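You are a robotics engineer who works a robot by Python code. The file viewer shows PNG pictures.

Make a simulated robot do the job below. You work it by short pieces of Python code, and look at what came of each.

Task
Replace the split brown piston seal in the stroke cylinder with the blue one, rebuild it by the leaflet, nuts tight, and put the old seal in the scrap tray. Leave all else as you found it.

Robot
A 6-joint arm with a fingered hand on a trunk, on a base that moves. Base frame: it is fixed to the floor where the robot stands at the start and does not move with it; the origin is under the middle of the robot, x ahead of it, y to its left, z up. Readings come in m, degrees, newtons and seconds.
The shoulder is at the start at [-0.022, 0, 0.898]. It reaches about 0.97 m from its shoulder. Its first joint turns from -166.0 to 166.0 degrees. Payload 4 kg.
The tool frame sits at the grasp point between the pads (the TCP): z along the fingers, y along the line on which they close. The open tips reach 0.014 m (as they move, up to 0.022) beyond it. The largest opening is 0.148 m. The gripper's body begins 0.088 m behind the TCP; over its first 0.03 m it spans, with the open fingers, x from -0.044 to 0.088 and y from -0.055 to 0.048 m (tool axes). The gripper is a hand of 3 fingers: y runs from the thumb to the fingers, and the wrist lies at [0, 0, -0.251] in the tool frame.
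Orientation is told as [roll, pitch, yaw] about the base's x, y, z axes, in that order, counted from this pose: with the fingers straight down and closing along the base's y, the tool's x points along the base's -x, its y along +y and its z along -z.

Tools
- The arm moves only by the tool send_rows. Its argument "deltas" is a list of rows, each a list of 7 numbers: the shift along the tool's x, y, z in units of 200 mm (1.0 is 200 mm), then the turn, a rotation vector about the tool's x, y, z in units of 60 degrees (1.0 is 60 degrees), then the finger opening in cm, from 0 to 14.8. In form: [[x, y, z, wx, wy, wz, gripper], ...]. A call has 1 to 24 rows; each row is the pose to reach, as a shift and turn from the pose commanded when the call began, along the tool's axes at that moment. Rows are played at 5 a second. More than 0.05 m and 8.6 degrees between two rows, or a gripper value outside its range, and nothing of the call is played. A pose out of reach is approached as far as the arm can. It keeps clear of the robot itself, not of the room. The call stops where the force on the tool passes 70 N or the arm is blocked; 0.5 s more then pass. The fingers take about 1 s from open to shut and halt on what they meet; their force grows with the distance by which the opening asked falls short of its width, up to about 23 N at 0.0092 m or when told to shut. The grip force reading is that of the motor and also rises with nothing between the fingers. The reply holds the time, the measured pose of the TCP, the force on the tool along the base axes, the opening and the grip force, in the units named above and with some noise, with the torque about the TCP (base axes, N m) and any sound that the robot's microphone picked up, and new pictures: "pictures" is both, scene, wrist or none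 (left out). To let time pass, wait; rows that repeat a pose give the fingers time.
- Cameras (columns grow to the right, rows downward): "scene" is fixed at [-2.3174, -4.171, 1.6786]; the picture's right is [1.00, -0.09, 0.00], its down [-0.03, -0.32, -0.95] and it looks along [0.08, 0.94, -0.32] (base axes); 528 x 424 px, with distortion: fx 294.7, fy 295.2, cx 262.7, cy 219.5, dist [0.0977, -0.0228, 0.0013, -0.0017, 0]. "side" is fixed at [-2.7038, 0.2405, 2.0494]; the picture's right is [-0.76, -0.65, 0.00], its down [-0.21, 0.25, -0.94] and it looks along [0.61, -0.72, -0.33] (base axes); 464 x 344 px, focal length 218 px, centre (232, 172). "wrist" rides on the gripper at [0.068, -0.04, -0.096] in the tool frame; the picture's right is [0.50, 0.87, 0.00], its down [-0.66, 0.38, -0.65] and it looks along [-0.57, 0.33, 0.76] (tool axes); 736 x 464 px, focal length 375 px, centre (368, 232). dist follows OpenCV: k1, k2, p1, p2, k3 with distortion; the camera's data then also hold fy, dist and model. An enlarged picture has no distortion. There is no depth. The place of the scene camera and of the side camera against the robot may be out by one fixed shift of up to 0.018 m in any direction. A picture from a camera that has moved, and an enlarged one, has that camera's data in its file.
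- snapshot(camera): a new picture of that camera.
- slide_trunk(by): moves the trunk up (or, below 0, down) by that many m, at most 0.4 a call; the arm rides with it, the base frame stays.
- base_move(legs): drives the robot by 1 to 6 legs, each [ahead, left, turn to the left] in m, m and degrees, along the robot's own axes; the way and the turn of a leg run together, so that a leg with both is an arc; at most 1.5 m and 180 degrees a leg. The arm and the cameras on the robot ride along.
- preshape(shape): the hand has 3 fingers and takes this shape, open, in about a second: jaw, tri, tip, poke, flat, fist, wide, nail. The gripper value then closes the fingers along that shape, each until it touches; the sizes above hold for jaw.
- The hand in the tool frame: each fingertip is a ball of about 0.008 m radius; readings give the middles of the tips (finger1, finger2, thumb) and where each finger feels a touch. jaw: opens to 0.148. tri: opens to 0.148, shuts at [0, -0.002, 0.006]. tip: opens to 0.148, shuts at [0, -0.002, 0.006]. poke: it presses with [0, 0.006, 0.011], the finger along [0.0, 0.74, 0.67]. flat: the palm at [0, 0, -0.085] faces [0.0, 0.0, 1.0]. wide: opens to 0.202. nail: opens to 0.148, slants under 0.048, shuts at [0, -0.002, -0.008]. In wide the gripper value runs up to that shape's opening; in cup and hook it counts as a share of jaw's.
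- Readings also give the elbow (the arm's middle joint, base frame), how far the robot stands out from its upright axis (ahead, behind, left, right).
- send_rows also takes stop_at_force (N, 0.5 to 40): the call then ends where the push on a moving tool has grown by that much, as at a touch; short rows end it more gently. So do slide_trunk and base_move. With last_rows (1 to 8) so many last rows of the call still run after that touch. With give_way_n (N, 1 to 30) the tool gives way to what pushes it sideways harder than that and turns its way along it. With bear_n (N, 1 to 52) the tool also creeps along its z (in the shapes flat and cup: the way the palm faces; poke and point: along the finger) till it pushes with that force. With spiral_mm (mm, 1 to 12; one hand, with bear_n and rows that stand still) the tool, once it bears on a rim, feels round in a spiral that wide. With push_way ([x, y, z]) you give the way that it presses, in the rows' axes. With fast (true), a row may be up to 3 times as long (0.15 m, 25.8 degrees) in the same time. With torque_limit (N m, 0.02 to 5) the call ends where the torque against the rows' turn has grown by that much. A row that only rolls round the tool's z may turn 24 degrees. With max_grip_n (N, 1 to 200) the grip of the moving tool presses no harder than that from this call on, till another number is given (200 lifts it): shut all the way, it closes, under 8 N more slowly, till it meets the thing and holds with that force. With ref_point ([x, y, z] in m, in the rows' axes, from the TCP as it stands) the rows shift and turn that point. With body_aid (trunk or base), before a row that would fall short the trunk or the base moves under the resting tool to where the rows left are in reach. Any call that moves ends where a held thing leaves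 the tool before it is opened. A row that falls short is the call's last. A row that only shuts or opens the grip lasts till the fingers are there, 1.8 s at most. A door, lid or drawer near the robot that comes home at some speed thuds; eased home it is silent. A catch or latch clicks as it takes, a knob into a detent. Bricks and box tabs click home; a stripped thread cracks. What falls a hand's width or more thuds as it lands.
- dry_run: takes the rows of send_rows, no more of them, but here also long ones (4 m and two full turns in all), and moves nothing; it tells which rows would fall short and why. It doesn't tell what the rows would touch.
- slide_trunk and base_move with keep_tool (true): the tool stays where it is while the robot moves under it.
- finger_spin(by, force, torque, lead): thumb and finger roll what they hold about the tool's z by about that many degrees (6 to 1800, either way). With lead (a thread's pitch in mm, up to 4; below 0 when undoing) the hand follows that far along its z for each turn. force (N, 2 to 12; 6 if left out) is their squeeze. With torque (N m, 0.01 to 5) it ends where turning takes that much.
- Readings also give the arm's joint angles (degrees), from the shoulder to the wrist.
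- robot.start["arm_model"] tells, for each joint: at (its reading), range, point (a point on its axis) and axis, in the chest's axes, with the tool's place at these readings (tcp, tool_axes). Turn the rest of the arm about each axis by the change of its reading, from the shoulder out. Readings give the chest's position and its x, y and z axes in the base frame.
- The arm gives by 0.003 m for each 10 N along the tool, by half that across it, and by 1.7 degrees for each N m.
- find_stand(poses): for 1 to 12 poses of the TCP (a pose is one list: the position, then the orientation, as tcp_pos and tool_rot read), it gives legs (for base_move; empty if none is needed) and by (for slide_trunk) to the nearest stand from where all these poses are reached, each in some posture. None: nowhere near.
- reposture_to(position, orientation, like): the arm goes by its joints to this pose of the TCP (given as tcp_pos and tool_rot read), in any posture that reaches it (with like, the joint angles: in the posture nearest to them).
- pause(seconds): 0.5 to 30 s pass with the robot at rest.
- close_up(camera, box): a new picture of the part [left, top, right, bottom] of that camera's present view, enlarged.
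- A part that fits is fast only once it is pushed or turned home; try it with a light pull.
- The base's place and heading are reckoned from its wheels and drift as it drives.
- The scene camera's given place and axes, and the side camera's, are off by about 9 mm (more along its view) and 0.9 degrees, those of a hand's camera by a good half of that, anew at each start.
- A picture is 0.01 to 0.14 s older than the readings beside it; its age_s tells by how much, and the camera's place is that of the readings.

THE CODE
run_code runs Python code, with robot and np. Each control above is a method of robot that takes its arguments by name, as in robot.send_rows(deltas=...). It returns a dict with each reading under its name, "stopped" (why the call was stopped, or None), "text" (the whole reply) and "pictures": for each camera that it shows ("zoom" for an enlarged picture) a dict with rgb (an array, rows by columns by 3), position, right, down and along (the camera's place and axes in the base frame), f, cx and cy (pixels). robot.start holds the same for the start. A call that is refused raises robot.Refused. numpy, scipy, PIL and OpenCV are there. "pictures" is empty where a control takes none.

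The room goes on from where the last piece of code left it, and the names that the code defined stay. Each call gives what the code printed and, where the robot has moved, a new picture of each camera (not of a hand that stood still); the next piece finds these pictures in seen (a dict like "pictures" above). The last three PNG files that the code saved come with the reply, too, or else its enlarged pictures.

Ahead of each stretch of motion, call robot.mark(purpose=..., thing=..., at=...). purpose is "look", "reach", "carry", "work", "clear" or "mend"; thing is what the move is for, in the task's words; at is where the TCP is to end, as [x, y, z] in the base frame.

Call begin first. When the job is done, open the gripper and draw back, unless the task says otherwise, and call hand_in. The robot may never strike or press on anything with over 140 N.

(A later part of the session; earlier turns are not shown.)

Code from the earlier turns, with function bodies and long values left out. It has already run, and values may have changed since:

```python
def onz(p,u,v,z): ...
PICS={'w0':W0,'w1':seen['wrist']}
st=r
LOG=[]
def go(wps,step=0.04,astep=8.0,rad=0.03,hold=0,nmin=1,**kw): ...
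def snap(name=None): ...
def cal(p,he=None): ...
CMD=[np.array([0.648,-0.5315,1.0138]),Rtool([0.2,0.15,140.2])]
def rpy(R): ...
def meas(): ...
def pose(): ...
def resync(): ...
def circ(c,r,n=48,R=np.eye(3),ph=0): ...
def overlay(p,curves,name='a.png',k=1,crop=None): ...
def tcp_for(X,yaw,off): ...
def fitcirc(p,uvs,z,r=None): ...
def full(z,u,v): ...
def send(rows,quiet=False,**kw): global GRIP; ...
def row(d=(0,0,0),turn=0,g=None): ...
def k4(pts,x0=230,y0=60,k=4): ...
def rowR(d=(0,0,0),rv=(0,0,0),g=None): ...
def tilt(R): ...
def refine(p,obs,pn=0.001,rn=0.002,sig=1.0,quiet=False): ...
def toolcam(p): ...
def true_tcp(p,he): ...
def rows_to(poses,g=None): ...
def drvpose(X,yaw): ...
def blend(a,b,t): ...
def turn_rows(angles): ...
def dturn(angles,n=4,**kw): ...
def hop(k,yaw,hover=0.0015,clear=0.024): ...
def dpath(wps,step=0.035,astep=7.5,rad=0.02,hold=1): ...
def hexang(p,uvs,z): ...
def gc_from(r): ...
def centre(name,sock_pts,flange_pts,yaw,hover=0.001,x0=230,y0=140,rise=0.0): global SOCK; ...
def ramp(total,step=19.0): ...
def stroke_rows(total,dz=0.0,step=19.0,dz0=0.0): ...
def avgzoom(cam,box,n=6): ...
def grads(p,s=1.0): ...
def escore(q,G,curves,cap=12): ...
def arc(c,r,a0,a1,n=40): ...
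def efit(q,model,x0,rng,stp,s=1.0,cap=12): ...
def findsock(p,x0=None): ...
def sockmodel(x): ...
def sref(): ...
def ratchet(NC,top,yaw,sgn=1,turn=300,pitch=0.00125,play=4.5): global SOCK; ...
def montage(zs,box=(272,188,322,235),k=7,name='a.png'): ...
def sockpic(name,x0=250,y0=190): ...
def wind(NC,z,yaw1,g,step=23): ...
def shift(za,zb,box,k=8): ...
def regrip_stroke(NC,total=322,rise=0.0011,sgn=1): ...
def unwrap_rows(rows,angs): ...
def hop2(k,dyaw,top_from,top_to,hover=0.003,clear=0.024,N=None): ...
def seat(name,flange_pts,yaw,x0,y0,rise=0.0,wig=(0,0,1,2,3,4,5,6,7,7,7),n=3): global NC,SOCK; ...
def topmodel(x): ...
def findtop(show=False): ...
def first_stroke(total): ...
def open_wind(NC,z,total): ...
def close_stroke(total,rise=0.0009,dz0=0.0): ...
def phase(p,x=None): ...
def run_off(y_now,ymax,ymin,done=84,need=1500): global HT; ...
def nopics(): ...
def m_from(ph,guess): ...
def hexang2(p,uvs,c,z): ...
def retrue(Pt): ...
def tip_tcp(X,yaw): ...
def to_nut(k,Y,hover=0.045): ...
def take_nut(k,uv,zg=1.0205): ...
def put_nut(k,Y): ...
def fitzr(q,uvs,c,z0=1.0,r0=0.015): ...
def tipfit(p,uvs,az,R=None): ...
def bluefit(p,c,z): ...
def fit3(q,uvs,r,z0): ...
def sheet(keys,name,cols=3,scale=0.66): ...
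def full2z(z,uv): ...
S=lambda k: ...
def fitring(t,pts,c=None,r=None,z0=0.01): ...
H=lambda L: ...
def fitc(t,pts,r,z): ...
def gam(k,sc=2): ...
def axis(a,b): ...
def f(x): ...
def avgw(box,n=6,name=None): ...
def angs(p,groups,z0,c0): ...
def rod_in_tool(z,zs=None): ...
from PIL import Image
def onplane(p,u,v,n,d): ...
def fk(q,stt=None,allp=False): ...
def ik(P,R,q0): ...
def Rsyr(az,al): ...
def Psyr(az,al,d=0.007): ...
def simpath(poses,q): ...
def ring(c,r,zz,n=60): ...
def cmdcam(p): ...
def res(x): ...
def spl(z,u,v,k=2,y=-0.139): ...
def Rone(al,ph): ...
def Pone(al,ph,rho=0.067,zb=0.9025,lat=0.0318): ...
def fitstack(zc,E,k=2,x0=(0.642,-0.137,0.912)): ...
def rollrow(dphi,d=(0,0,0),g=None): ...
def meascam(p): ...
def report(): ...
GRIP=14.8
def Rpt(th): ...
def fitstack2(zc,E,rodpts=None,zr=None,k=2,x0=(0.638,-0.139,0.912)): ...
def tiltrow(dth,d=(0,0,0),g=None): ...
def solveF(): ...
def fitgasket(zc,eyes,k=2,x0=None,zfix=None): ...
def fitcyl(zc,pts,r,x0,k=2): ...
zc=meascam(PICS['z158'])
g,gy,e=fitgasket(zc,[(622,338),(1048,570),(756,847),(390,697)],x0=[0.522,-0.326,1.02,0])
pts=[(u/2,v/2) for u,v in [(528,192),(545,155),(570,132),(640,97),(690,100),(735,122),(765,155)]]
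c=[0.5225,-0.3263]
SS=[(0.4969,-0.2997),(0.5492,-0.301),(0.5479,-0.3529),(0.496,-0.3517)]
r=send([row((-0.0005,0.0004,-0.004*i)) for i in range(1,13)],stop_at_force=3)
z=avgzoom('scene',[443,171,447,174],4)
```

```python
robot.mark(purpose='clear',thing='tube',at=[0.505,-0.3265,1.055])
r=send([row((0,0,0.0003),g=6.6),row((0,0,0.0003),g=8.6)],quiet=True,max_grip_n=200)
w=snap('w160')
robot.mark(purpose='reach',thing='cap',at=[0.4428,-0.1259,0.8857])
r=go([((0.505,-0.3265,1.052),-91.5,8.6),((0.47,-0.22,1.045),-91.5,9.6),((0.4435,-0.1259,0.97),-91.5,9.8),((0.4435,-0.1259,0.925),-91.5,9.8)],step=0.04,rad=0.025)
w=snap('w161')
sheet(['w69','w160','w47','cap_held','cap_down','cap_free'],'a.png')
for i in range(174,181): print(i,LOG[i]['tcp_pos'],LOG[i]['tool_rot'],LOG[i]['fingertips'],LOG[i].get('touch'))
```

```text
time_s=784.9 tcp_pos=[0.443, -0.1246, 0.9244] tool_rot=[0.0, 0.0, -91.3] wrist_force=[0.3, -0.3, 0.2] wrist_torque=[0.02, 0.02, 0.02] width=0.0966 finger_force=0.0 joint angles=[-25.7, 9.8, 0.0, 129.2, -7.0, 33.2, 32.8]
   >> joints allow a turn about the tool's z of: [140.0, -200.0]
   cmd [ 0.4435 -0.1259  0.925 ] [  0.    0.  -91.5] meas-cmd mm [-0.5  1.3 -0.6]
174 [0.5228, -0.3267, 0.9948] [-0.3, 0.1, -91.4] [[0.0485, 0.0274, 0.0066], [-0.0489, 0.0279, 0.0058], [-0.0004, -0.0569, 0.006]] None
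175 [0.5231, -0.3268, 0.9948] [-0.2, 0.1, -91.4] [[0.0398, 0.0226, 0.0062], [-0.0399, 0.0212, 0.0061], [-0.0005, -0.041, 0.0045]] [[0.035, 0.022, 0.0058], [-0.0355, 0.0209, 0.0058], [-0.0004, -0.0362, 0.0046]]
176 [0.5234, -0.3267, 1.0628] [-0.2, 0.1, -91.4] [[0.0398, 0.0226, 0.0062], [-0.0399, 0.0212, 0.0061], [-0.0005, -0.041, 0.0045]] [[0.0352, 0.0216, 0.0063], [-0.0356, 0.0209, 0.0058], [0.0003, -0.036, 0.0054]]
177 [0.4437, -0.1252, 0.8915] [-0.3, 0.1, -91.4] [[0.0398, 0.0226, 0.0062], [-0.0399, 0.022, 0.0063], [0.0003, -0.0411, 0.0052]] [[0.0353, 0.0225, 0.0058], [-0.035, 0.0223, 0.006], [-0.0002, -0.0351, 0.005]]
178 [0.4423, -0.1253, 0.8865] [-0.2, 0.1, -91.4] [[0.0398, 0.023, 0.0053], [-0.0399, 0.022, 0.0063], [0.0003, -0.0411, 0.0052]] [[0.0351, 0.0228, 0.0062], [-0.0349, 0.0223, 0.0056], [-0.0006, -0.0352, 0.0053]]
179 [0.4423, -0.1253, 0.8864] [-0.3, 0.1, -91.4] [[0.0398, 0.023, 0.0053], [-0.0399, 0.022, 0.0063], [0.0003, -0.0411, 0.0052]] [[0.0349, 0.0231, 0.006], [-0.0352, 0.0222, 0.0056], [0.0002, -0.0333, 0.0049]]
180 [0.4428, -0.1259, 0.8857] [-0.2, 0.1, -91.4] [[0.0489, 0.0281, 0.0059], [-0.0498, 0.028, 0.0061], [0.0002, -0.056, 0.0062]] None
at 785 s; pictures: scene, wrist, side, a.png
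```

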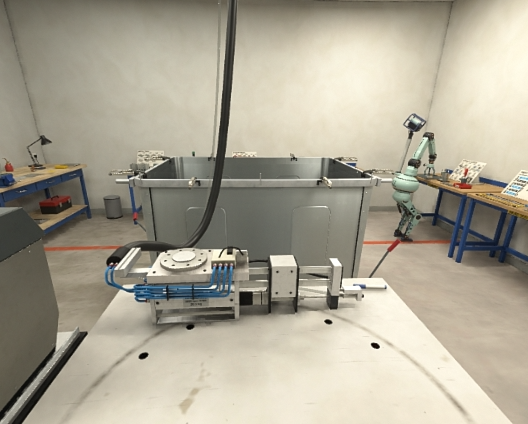

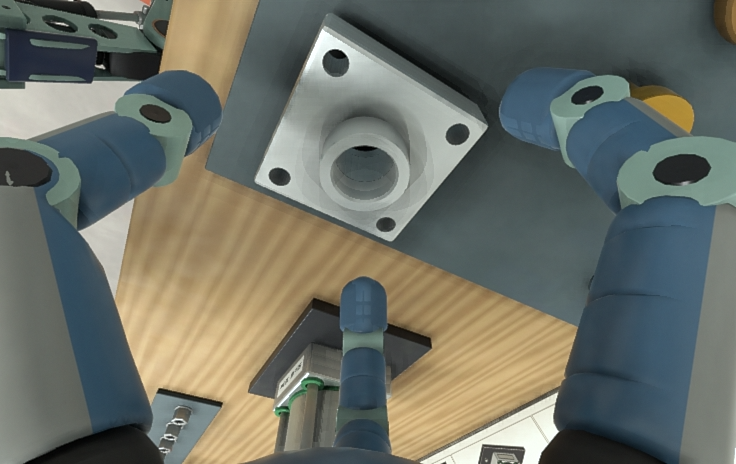

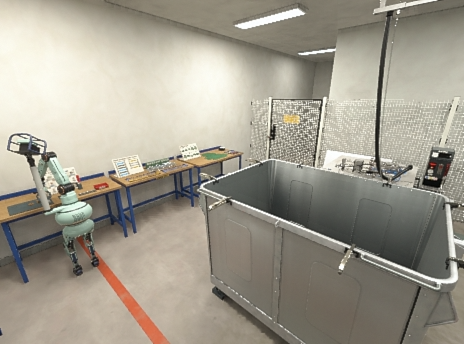

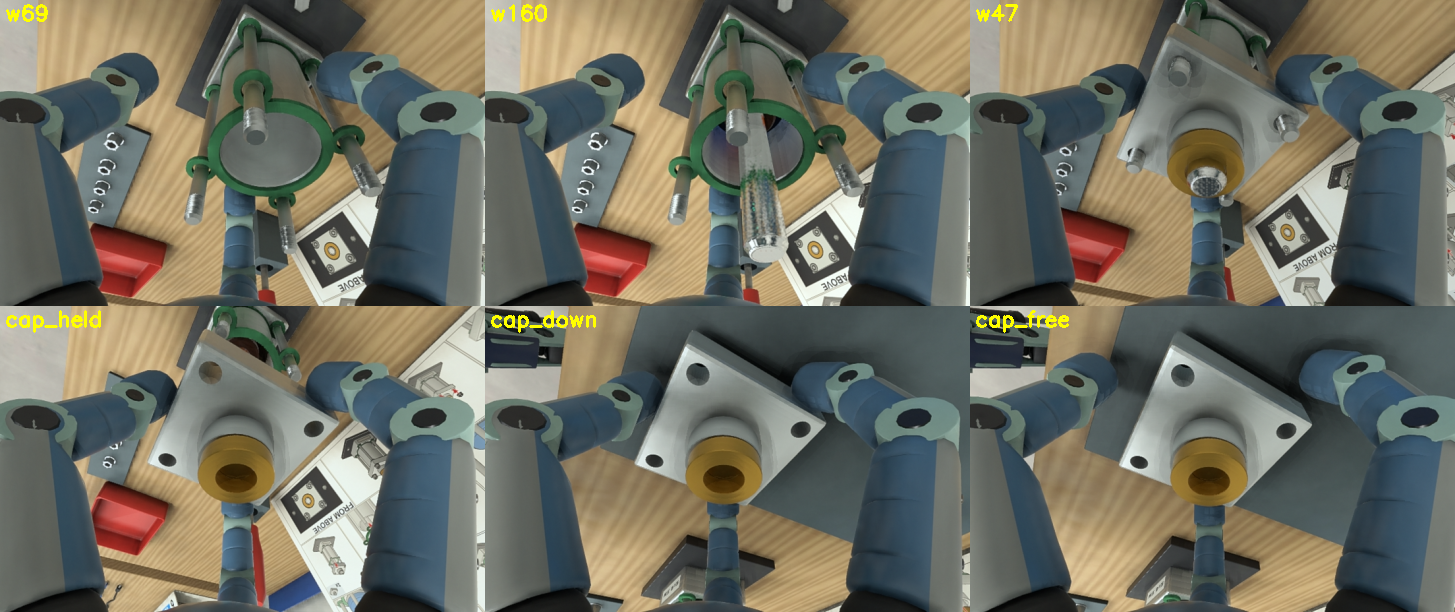

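```python
wc=meascam(PICS['w161'])
g,gy,e=fitgasket(wc,[(336,63),(457,133.5),(386,224),(279,176.5)],k=1,x0=[0.443,-0.125,0.887,0]); print('cap',g.round(4),gy,e)
wc=cal(PICS['cap_free']); print('before',fitgasket(wc,[((1183-970)/.66,(375-306)/.66),((1286-970)/.66,(431-306)/.66),None,((1139-970)/.66,(462-306)/.66)],k=1,x0=[0.443,-0.125,0.887,0]))
```

```text
cap [ 0.4443 -0.127   0.8874] -1.5180127436552444 0.32909572985732793
before (array([ 0.4437, -0.1257,  0.8886]), np.float64(-1.6583023874427647), np.float64(0.16876760107536717))
at 785 s; pictures: none, as the robot has not moved
```

```python
r=go([((0.4437,-0.1268,0.886),-91.6,9.8)],step=0.02)
r=send([row(g=8.4),row(g=7.2),row(g=5.8),row(g=5.8)],max_grip_n=16); print(r['fingertips'])
robot.mark(purpose='carry',thing='cap',at=[0.5228,-0.3266,0.995])
P0,_=pose()
r=go([((P0[0],P0[1],0.95),-91.6,None),((0.455,-0.17,1.065),-91.5,None),((0.5226,-0.3266,1.068),-91.5,None),((0.5226,-0.3266,1.036),-91.5,None)],step=0.035,rad=0.02)
w=snap('w162')
z=avgw([200,10,560,300],3,'z162'); Image.fromarray(z['rgb']).resize((z['rgb'].shape[1]*2,z['rgb'].shape[0]*2),Image.BICUBIC).save('a.png')
z=avgzoom('scene',[443,170,447,173],4); PICS['s162']=z; Image.fromarray(z['rgb']).resize((1056,848),Image.BICUBIC).save('b.png')
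```

```text
time_s=785.7 tcp_pos=[0.4442, -0.1265, 0.8848] tool_rot=[0.0, 0.1, -91.3] wrist_force=[-0.3, 0.5, -1.1] wrist_torque=[-0.03, 0.01, 0.01] width=0.0966 finger_force=0.0 joint angles=[-25.0, 15.2, 0.0, 130.4, -8.2, 26.6, 33.6]
   >> joints allow a turn about the tool's z of: [140.0, -200.0]
   cmd [ 0.4437 -0.1268  0.886 ] [  0.    0.  -91.6] meas-cmd mm [ 0.5  0.3 -1.2]
time_s=787.9 tcp_pos=[0.4438, -0.1264, 0.885] tool_rot=[0.0, 0.1, -91.3] wrist_force=[0.2, 1.2, 1.0] wrist_torque=[0.01, 0.02, -0.02] width=0.0705 finger_force=15.9 joint angles=[-25.1, 15.1, 0.0, 130.5, -8.3, 26.6, 33.7]
   >> mean force: [0.13, -0.07, 0.03] | touch: [[0.0346, 0.0214, 0.0066], [-0.0349, 0.021, 0.0064], [0.0007, -0.0359, 0.0047]] | joints allow a turn about the tool's z of: [140.0, -200.0]
   cmd [ 0.4437 -0.1268  0.886 ] [  0.    0.  -91.6] meas-cmd mm [ 0.1  0.4 -1. ]
[[0.0401, 0.0207, 0.0051], [-0.0394, 0.0201, 0.0054], [-0.0001, -0.0406, 0.0053]]
time_s=790.7 tcp_pos=[0.521, -0.3265, 1.0343] tool_rot=[0.0, 0.1, -91.3] wrist_force=[0.4, -0.4, -2.4] wrist_torque=[-0.01, -0.03, -0.02] width=0.069 finger_force=15.8 joint angles=[7.2, 3.2, 0.0, 114.0, 1.5, 54.0, -6.5]
   >> touch: [[0.035, 0.022, 0.006], [-0.0352, 0.0214, 0.0063], [0.0001, -0.0326, 0.0052]] | joints allow a turn about the tool's z of: [170.0, -160.0]
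   cmd [ 0.5226 -0.3266  1.036 ] [  0.    0.  -91.5] meas-cmd mm [-1.6  0.1 -1.7]
at 791 s; pictures: scene, wrist, side, a.png, b.png
```

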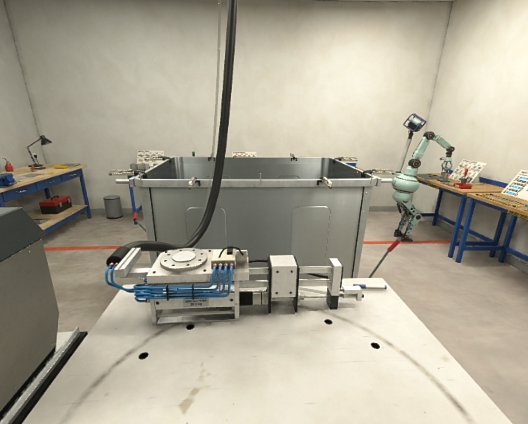

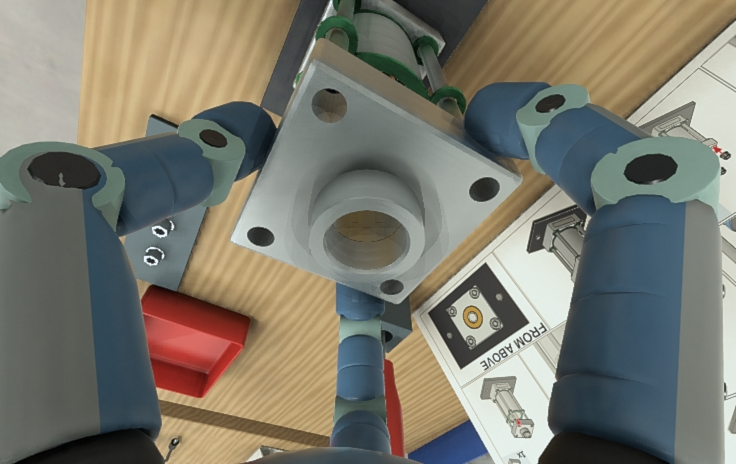

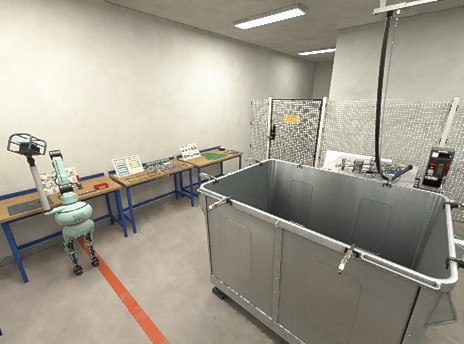

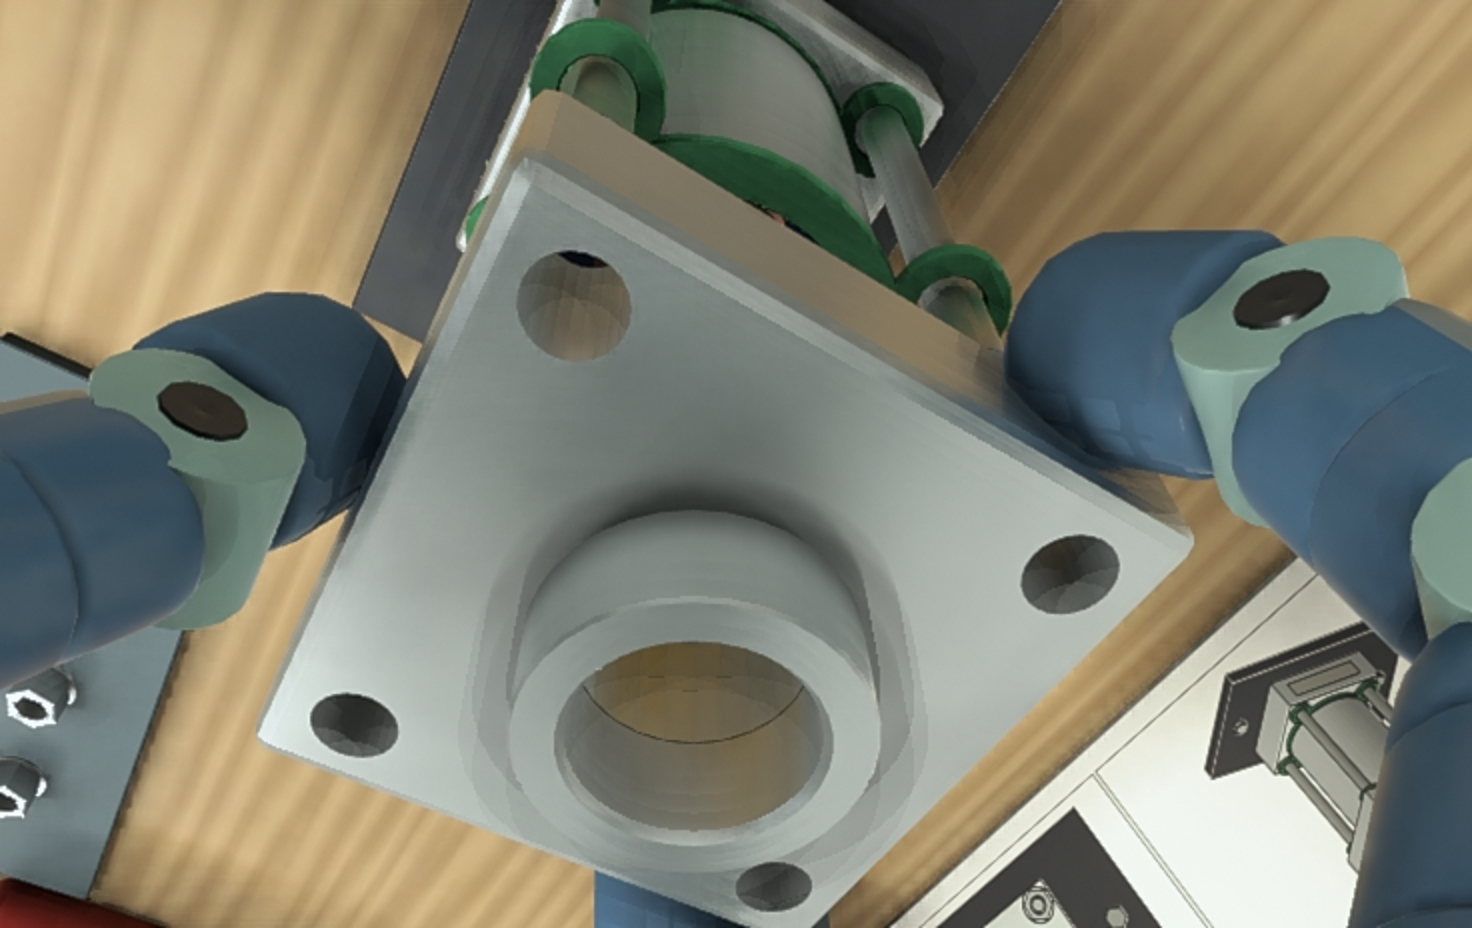

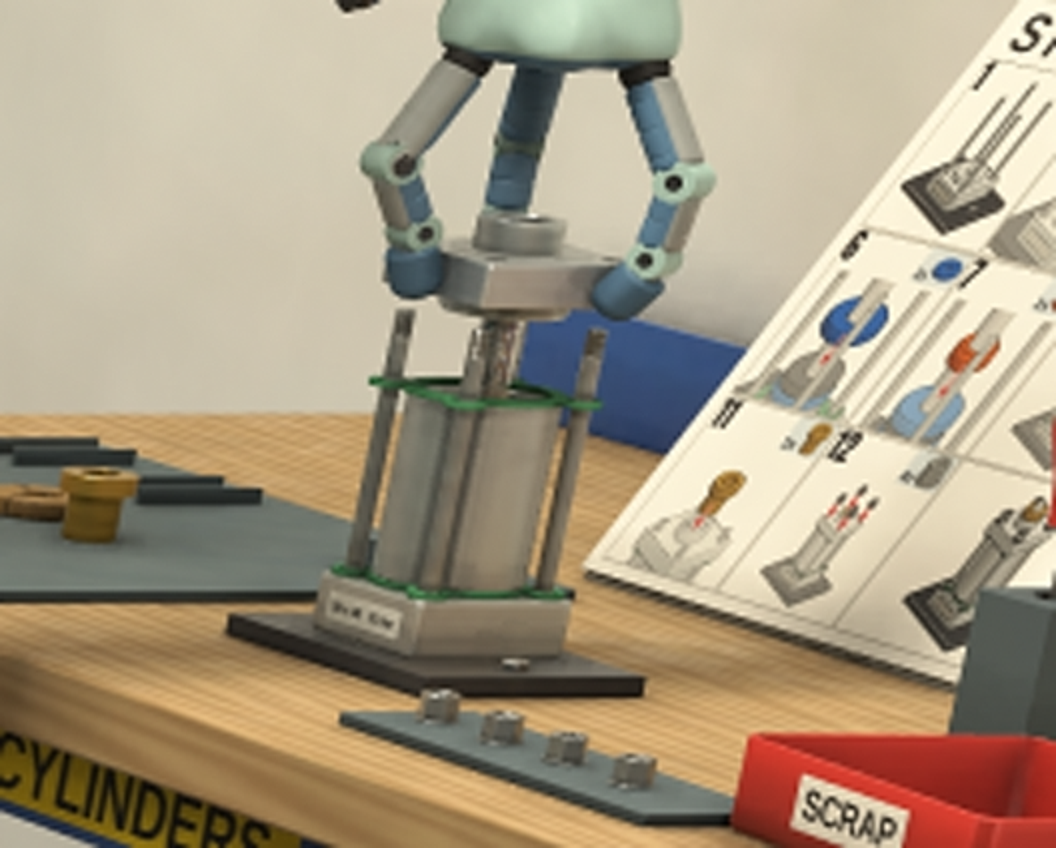

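```python
zc=meascam(PICS['z162'])
g,gy,e=fitgasket(zc,[(574,305),(1070,574),(774,886),(354,725)],x0=[0.522,-0.326,1.037,0]); print('cap',g.round(4),gy,e)
cur=[]
for s_ in SS[:2]: cur+=[ring(s_,0.004,0.977),ring(s_,0.008,0.977)]
cur+=[ring(SS[1],0.008,0.8965),ring([0.5225,-0.3263],0.0313,0.977)]
overlay(zc,cur,'a.png',k=2,crop=(230,0,560,200))
im=Image.open('a.png'); im.resize((im.width*2,im.height*2),Image.BICUBIC).save('a.png')
```

```text
cap [ 0.5225 -0.3272  1.0364] -1.6499777989677733 0.4121883269808293
at 791 s; pictures: a.png
```

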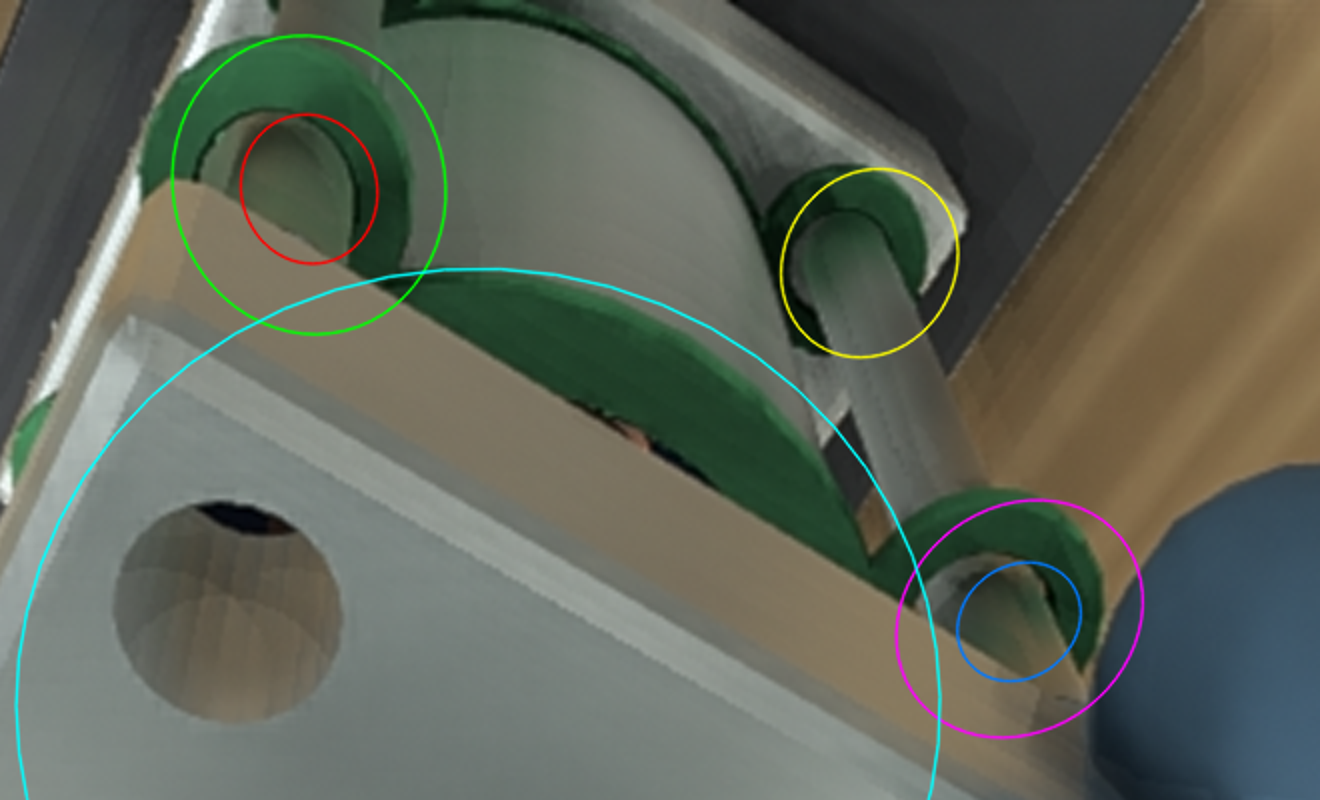

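```python
r=send([row((-0.001,0.0004,-0.004*i)) for i in range(1,13)],stop_at_force=4.5)
z=avgw([200,10,560,300],3,'z163'); Image.fromarray(z['rgb']).save('a.png')
z=avgzoom('scene',[443,171,447,174],4); PICS['s163']=z; Image.fromarray(z['rgb']).resize((1056,848),Image.BICUBIC).save('b.png')
```

```text
time_s=793.3 tcp_pos=[0.5207, -0.327, 1.0023] tool_rot=[0.0, 0.1, -91.3] wrist_force=[-2.2, -0.9, -2.9] wrist_torque=[0.04, -0.03, 0.04] width=0.0685 finger_force=16.5 joint angles=[7.0, 5.9, 0.0, 116.8, 1.5, 48.5, -6.5]
   >> touch: [[0.0344, 0.0225, 0.0055], [-0.0345, 0.0215, 0.0059], [0.0001, -0.0321, 0.0055]] | joints allow a turn about the tool's z of: [180.0, -160.0] | stopped in row 10: the force on the tool changed by as much as was asked; the commanded pose now lies on the row's line, as far along as the tool got
   STOPPED stopped in row 10: the force on the tool changed by as much as was asked; the commanded pose now lies on the row's line, as far along as the tool got
   cmd [ 0.5216 -0.3262  1.0024] [  0.    0.  -91.5] meas-cmd mm [-0.9 -0.8 -0.1]
at 793 s; pictures: scene, wrist, side, a.png, b.png
```

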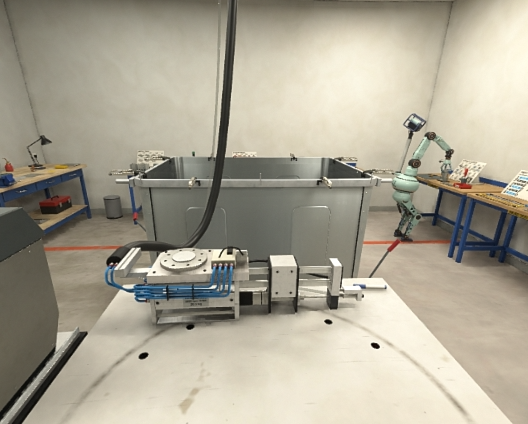

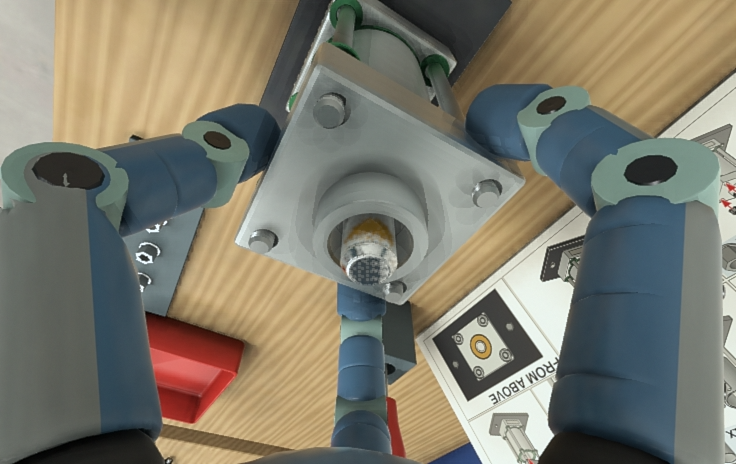

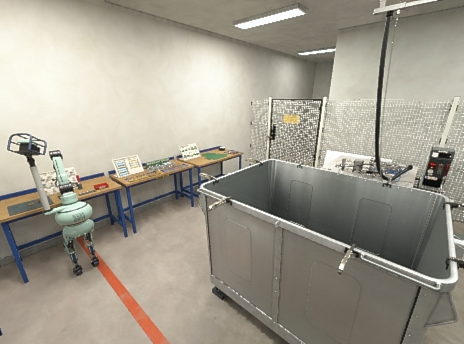

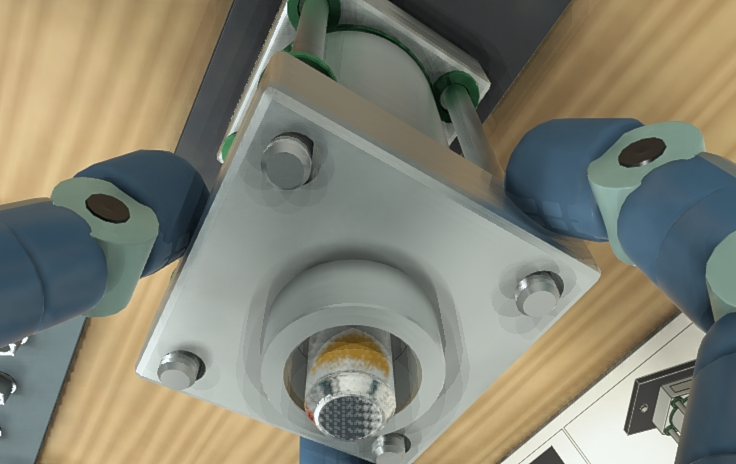

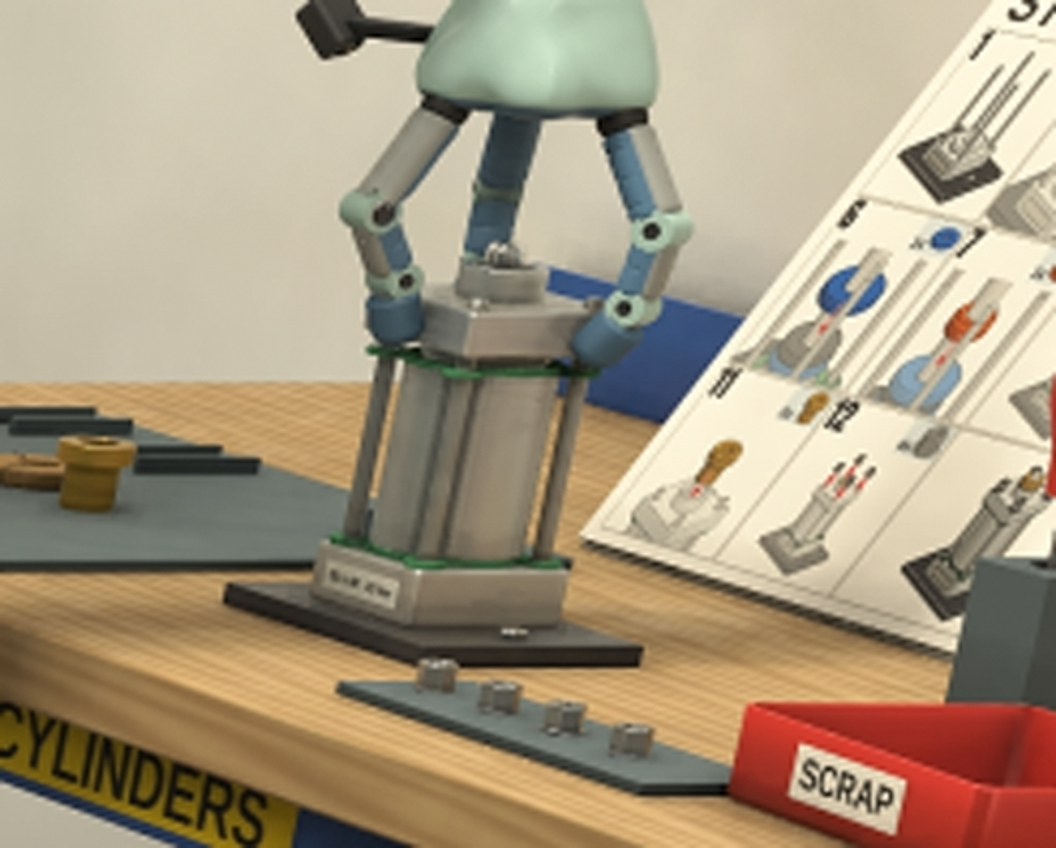

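```python
import inspect
print(CMD, GRIP)
p=snap('c0')
```

```text
[array([ 0.5216, -0.3262,  1.0024]), array([[ 0.0262,  0.9997,  0.    ],
       [ 0.9997, -0.0262,  0.    ],
       [-0.    , -0.    , -1.    ]])] 5.8
at 793 s; pictures: none, as the robot has not moved
```

```python
from PIL import Image
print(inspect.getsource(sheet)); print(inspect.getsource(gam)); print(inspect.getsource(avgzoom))
a=avgw([184,0,552,232],6,'c1')
z=avgzoom('scene',[443,171,447,174],6) if False else None
Image.fromarray(PICS['c0']['rgb']).save('a.png')
Image.fromarray(gam(a['rgb']) if True else a['rgb']).save('b.png')
print([k for k in PICS.keys()][:200])
print(st)
```

```text
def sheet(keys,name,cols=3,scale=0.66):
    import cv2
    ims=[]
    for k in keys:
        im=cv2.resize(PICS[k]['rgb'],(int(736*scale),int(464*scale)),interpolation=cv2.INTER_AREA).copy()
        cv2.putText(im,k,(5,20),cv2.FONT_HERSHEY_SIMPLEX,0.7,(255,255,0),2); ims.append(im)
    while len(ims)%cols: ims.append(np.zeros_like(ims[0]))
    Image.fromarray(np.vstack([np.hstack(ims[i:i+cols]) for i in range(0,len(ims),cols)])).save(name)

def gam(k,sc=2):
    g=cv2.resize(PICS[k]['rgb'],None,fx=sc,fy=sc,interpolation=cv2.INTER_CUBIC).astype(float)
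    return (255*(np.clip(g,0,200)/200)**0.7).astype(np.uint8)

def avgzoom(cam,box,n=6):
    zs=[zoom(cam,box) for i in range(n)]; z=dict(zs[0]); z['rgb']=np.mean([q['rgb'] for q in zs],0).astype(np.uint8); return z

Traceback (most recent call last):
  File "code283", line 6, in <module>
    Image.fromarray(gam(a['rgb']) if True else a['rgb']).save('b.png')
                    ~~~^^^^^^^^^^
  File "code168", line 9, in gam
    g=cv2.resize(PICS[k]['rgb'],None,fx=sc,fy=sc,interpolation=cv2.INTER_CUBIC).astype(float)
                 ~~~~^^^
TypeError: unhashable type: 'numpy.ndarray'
at 793 s; pictures: a.png
```

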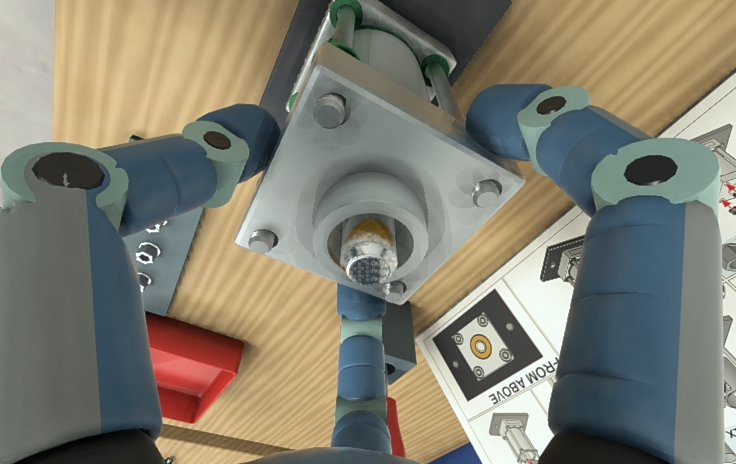

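```python
print(list(PICS.keys()))
for k in ['w45','w46','w47','w48','c0']:
    if k in PICS: print(k,PICS[k]['tcp'][0],rpy(PICS[k]['tcp'][1]), PICS[k].get('box'))
sheet([k for k in ['w46','w47','w48','c0'] if k in PICS],'a.png',cols=2,scale=1.0)
z=avgzoom('scene',[443,171,447,174],6); Image.fromarray(z['rgb']).save('b.png')
Image.fromarray(PICS['c1']['rgb']).save('c.png')
```

```text
['w0', 'w1', 'w2', 'z5', 'z6', 'w3', 'c3', 'd3', 'e3', 'w4', 'c4', 'd4', 'e4', 'f4', 'g4', 'w5', 'w6', 'd6', 'w7', 'c7', 'e7', 's7', 't7', 'w8', 'c8', 'e8', 'c9', 'e9', 'f9', 'c10', 'c11', 'c12', 'c13', 'e13', 's13', 'h13', 'c14', 'c15', 'c16', 'e16', 'c17', 'c18', 'c19', 'e19', 'w20', 'c20', 'e20', 'c21', 'c22', 'w23', 'c23', 's23', 'e23', 'w24', 'd24', 'c25', 'c26', 'c27', 's27', 'c28', 'c29', 'c30', 'e30', 'c31', 'c32', 'c33', 'e33', 'c34', 'c35', 'e35', 'c36', 'c37', 'c38', 'w39', 'c39', 's39', 'e39', 'c40', 'c41', 'c42', 'c43', 'n_nFL', 'put_nFL', 'n_nBR', 'put_nBR', 'n_nBL', 'put_nBL', 'w44', 'c44', 'bush_grip', 'c45', 's45', 'w46', 'w47', 'w48', 's48', 'cap_held', 'cap_down', 'cap_free', 'w50', 'c50', 'd50', 'w51', 'c52', 'rod_out', 'c53', 's53', 't53', 'd53', 'c54', 'c55', 'now56', 'z56', 'w57', 'z57', 'w58', 'z58', 'w59', 'z59', 'w60', 'z60', 'w61', 'z61', 'z61b', 'w62', 'z62', 'w63', 'z63', 'w64', 'z64', 'w65', 'z65', 'w66', 'w67', 'z67', 'w68', 'z68', 'w69', 'w70', 'tube_grip', 'w71', 'tube_up', 'w72', 'tube_held', 'tube_down', 'tube_free', 'w73', 'z73', 'w74', 'z74', 'w75', 'w76', 'z76', 's76', 'w77', 'w78', 's78', 'w79', 's79', 'z79a', 'z79b', 'z79c', 'w80', 'z80', 'w81', 's81', 'w82', 's82', 'w83', 's83', 'z83', 's83b', 'w84', 'z84', 'w85', 'z85', 'w86', 'z86', 'w87', 'z87', 'w88', 'z88', 's88', 'w89', 'z89', 'w90', 'z90', 'w91', 'z91', 'w92', 'w93', 'z93', 's93', 'w94', 's94',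 'w95', 'w96', 's96', 'w97', 's97', 'w98', 'w99', 'w100', 'z100', 'w101', 'w102', 'z102', 'z102b', 's102', 'w103', 's103', 'w104', 's104', 'w105', 's105', 'z105', 'w106', 'z106', 'w107', 'z107', 'w108', 'z108', 's108', 'w109', 'z109', 's109', 'w110', 'z110', 's110', 'w111', 'w112', 'z112', 's112', 'bush_held', 's113', 'w113', 's114', 'bush_free', 'z115', 'w_ctx', 'z116', 's116', 'w117', 's117', 'z117', 'w118', 's118', 'z118', 'z118b', 'w119', 's119', 'z119', 'w120', 's120', 's121', 'z121', 's122', 'z123', 'w123', 'z124', 'z125', 'z126', 'w126', 'z126b', 'z127', 'w127', 'z127b', 'z128', 'w128', 'lf1', 'lf2', 'z129', 'w129', 's129', 'w130', 'w131', 'z131', 's131', 'w132', 'z132', 'w133', 'z133', 'w134', 'z134', 'w135', 'z135', 's135', 'w136', 'z136', 's136', 'z1370', 'z1371', 's137', 'z138', 's138', 'z139', 'bump_held', 'z140', 'bump_free', 'z141', 'z142', 'old_held', 'w143', 'z144', 'z145', 'w146', 'w147', 'z148', 'w149', 'z150', 'z151', 'z152', 'w153', 'z153', 'z154', 'w155', 'z155', 'w156', 'w157', 'z157', 's157', 'z158', 's158', 'z159', 's159', 'w160', 'w161', 'w162', 'z162', 's162', 'z163', 's163', 'c0', 'c1']
w46 [ 0.5232 -0.326   0.996 ] [  0.    0.  -91.5] None
w47 [ 0.5232 -0.326   0.996 ] [  0.    0.  -91.5] None
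w48 [ 0.5232 -0.326   1.064 ] [  0.    0.  -91.5] None
c0 [ 0.5216 -0.3262  1.0024] [  0.    0.  -91.5] None
at 793 s; pictures: a.png, b.png, c.png
```

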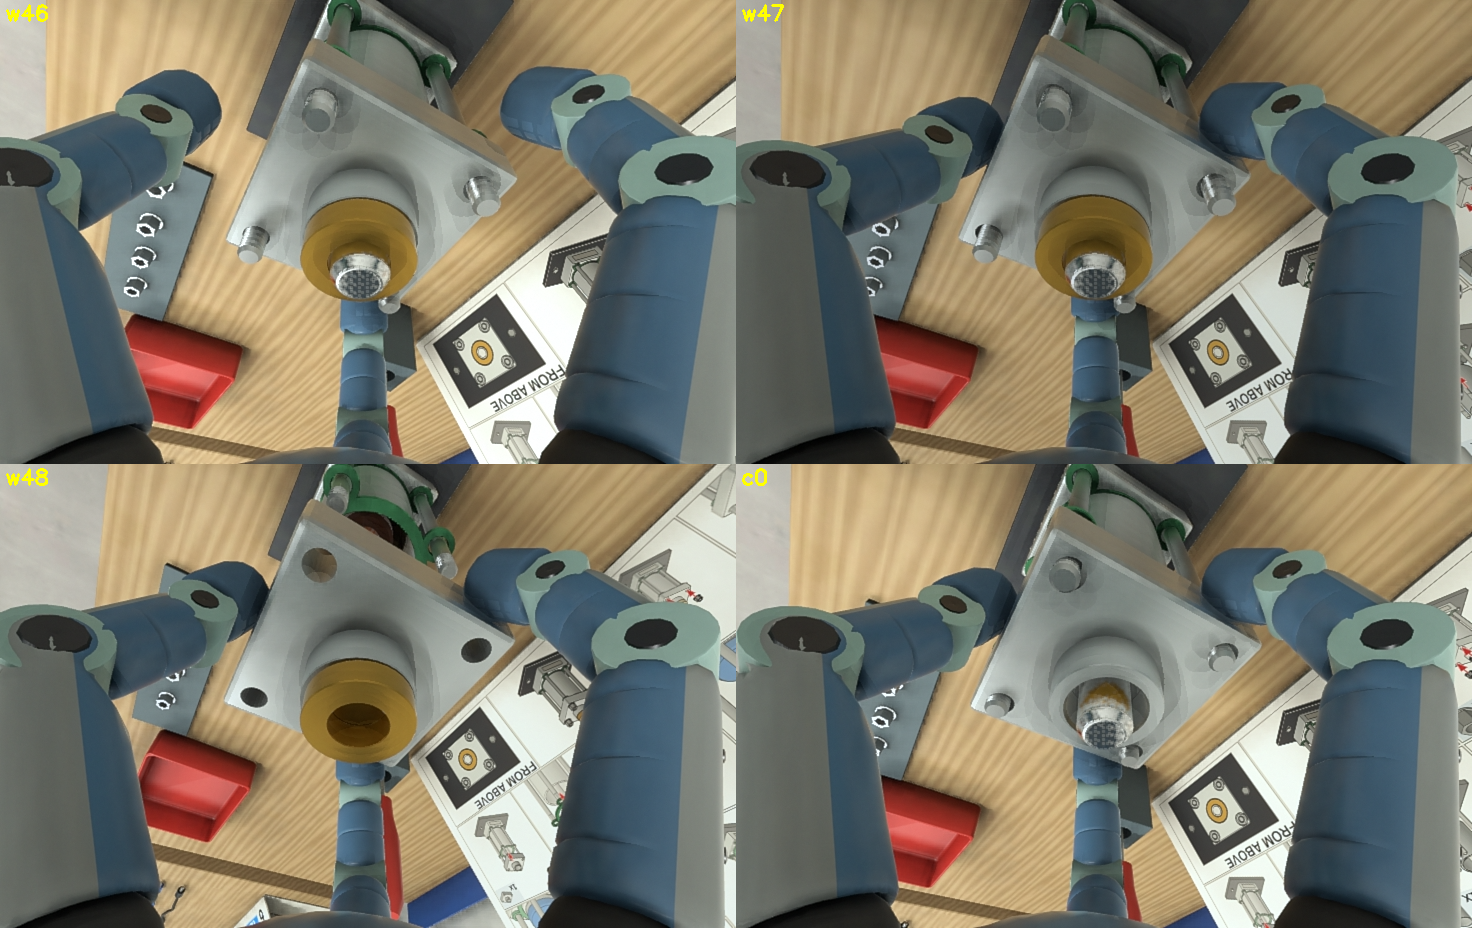

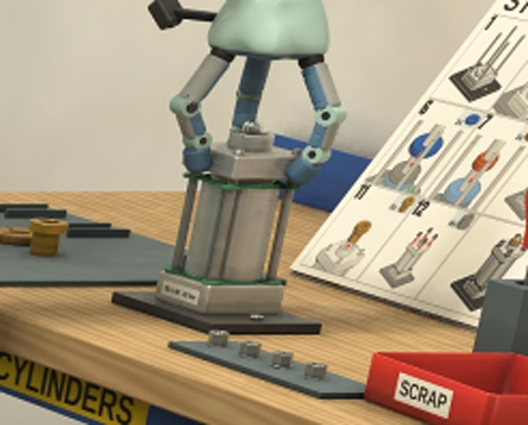

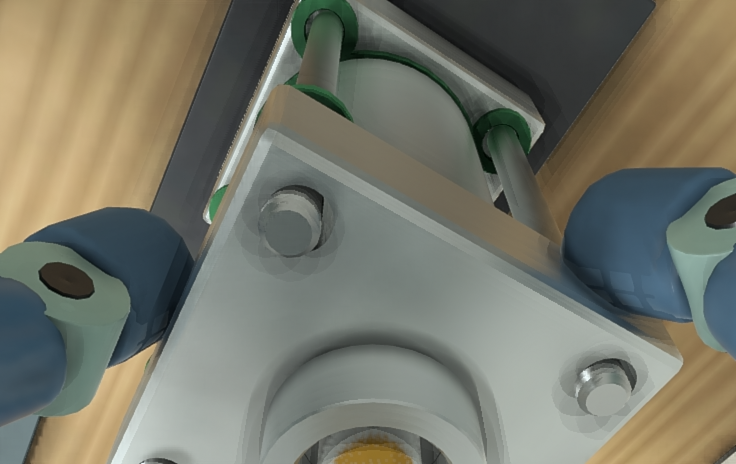

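```python
print([ (l.get('tcp_pos'),l.get('wrist_force')) for l in LOG[-5:]])
robot.mark(purpose='carry',thing='cap',at=[0.5208,-0.3266,0.9945])
rows=[row((-0.0008,-0.0004,0.0))]+[row((-0.0008,-0.0004,-dz)) for dz in (0.002,0.004,0.006,0.008,0.0095)]
r=send(rows,stop_at_force=7)
p=snap('c2'); Image.fromarray(p['rgb']).save('a.png')
a=avgw([184,0,552,232],4,'c3'); Image.fromarray(a['rgb']).save('b.png')
```

```text
[([0.443, -0.1246, 0.9244], [0.3, -0.3, 0.2]), ([0.4442, -0.1265, 0.8848], [-0.3, 0.5, -1.1]), ([0.4438, -0.1264, 0.885], [0.2, 1.2, 1.0]), ([0.521, -0.3265, 1.0343], [0.4, -0.4, -2.4]), ([0.5207, -0.327, 1.0023], [-2.2, -0.9, -2.9])]
time_s=794.7 tcp_pos=[0.5207, -0.3253, 0.9947] tool_rot=[0.2, 0.0, -91.4] wrist_force=[-1.7, -0.5, 3.0] wrist_torque=[0.0, -0.07, 0.02] width=0.0683 finger_force=15.7 joint angles=[7.0, 6.4, 0.0, 117.4, 1.5, 47.3, -6.5]
   >> touch: [[0.0346, 0.023, 0.0055], [-0.0345, 0.022, 0.0069], [-0.0002, -0.0308, 0.0048]] | joints allow a turn about the tool's z of: [180.0, -160.0]
   cmd [ 0.5208 -0.3266  0.9929] [  0.    0.  -91.5] meas-cmd mm [-0.1  1.3  1.8]
at 795 s; pictures: scene, wrist, side, a.png, b.png
```

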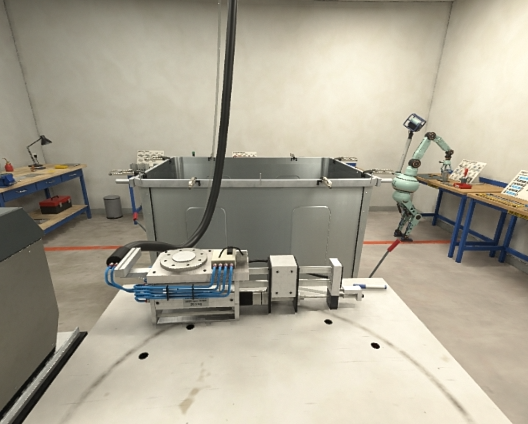

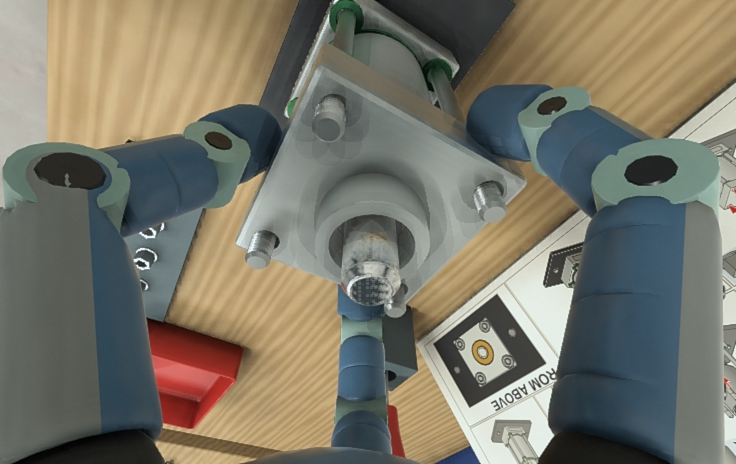

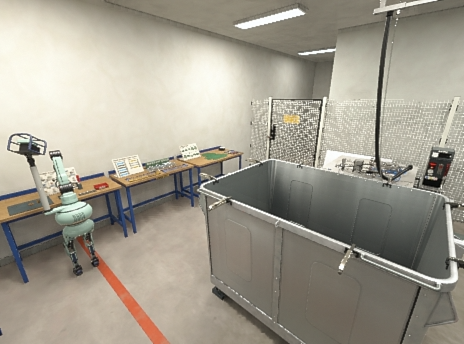

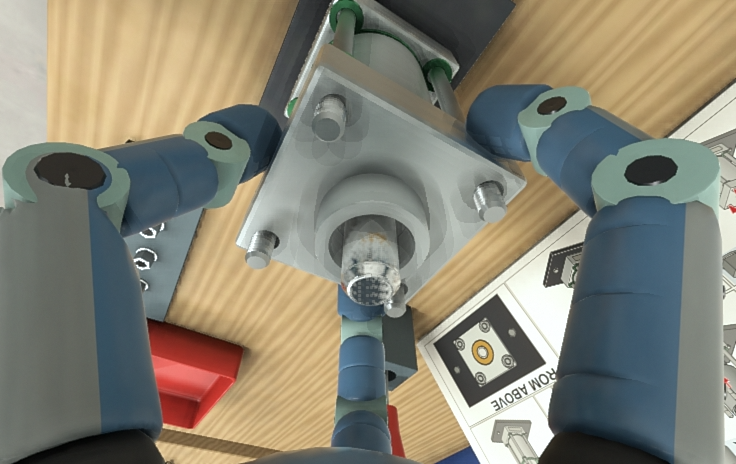

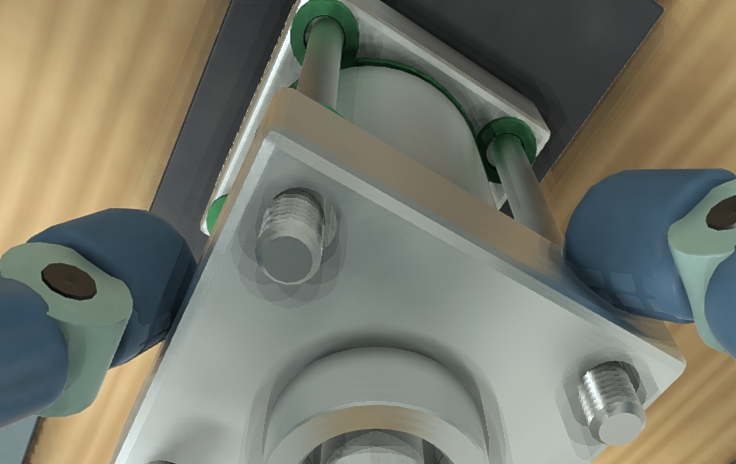

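```python
import cv2
def crop(k,box,s=5):
    im=PICS[k]['rgb'][box[1]:box[3],box[0]:box[2]]
    return cv2.resize(im,None,fx=s,fy=s,interpolation=cv2.INTER_CUBIC)
A=np.hstack([crop('w47',[220,20,540,330],2),crop('c2',[220,20,540,330],2)])
Image.fromarray(A).save('a.png')
B=np.vstack([np.hstack([crop(k,[290,80,360,150]),crop(k,[450,165,520,235]),crop(k,[222,210,292,280])]) for k in ('w47','c2')])
Image.fromarray(B).save('b.png')
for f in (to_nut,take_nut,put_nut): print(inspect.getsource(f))
print(S)
```

```text
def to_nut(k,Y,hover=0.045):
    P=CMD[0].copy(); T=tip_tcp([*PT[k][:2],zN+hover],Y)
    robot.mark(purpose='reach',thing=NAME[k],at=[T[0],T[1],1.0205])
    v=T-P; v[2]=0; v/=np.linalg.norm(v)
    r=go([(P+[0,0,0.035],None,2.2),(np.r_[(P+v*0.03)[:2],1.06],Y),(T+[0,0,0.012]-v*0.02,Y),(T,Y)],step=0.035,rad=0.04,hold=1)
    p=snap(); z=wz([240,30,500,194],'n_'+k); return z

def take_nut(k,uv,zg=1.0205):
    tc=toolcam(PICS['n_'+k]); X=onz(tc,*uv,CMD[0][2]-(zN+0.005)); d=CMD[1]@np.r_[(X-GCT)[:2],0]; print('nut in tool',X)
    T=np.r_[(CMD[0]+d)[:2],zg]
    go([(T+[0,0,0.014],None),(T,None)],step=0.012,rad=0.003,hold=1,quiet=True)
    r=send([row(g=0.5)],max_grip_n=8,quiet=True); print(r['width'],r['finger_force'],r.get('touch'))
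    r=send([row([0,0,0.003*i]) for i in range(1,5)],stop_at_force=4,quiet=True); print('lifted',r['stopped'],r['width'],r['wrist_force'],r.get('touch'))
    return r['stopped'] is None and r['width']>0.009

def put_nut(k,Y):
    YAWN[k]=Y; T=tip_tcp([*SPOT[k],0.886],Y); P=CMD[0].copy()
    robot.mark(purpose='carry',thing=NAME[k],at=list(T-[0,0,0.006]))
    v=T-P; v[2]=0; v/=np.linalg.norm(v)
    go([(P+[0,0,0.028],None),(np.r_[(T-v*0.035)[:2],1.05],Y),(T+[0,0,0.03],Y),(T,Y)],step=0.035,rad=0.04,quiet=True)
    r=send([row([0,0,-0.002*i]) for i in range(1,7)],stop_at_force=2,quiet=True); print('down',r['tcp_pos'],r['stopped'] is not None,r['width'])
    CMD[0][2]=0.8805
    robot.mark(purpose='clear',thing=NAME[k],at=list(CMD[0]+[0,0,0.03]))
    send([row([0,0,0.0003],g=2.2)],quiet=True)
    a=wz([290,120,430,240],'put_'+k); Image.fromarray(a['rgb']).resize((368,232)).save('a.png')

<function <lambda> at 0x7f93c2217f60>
at 795 s; pictures: a.png, b.png
```

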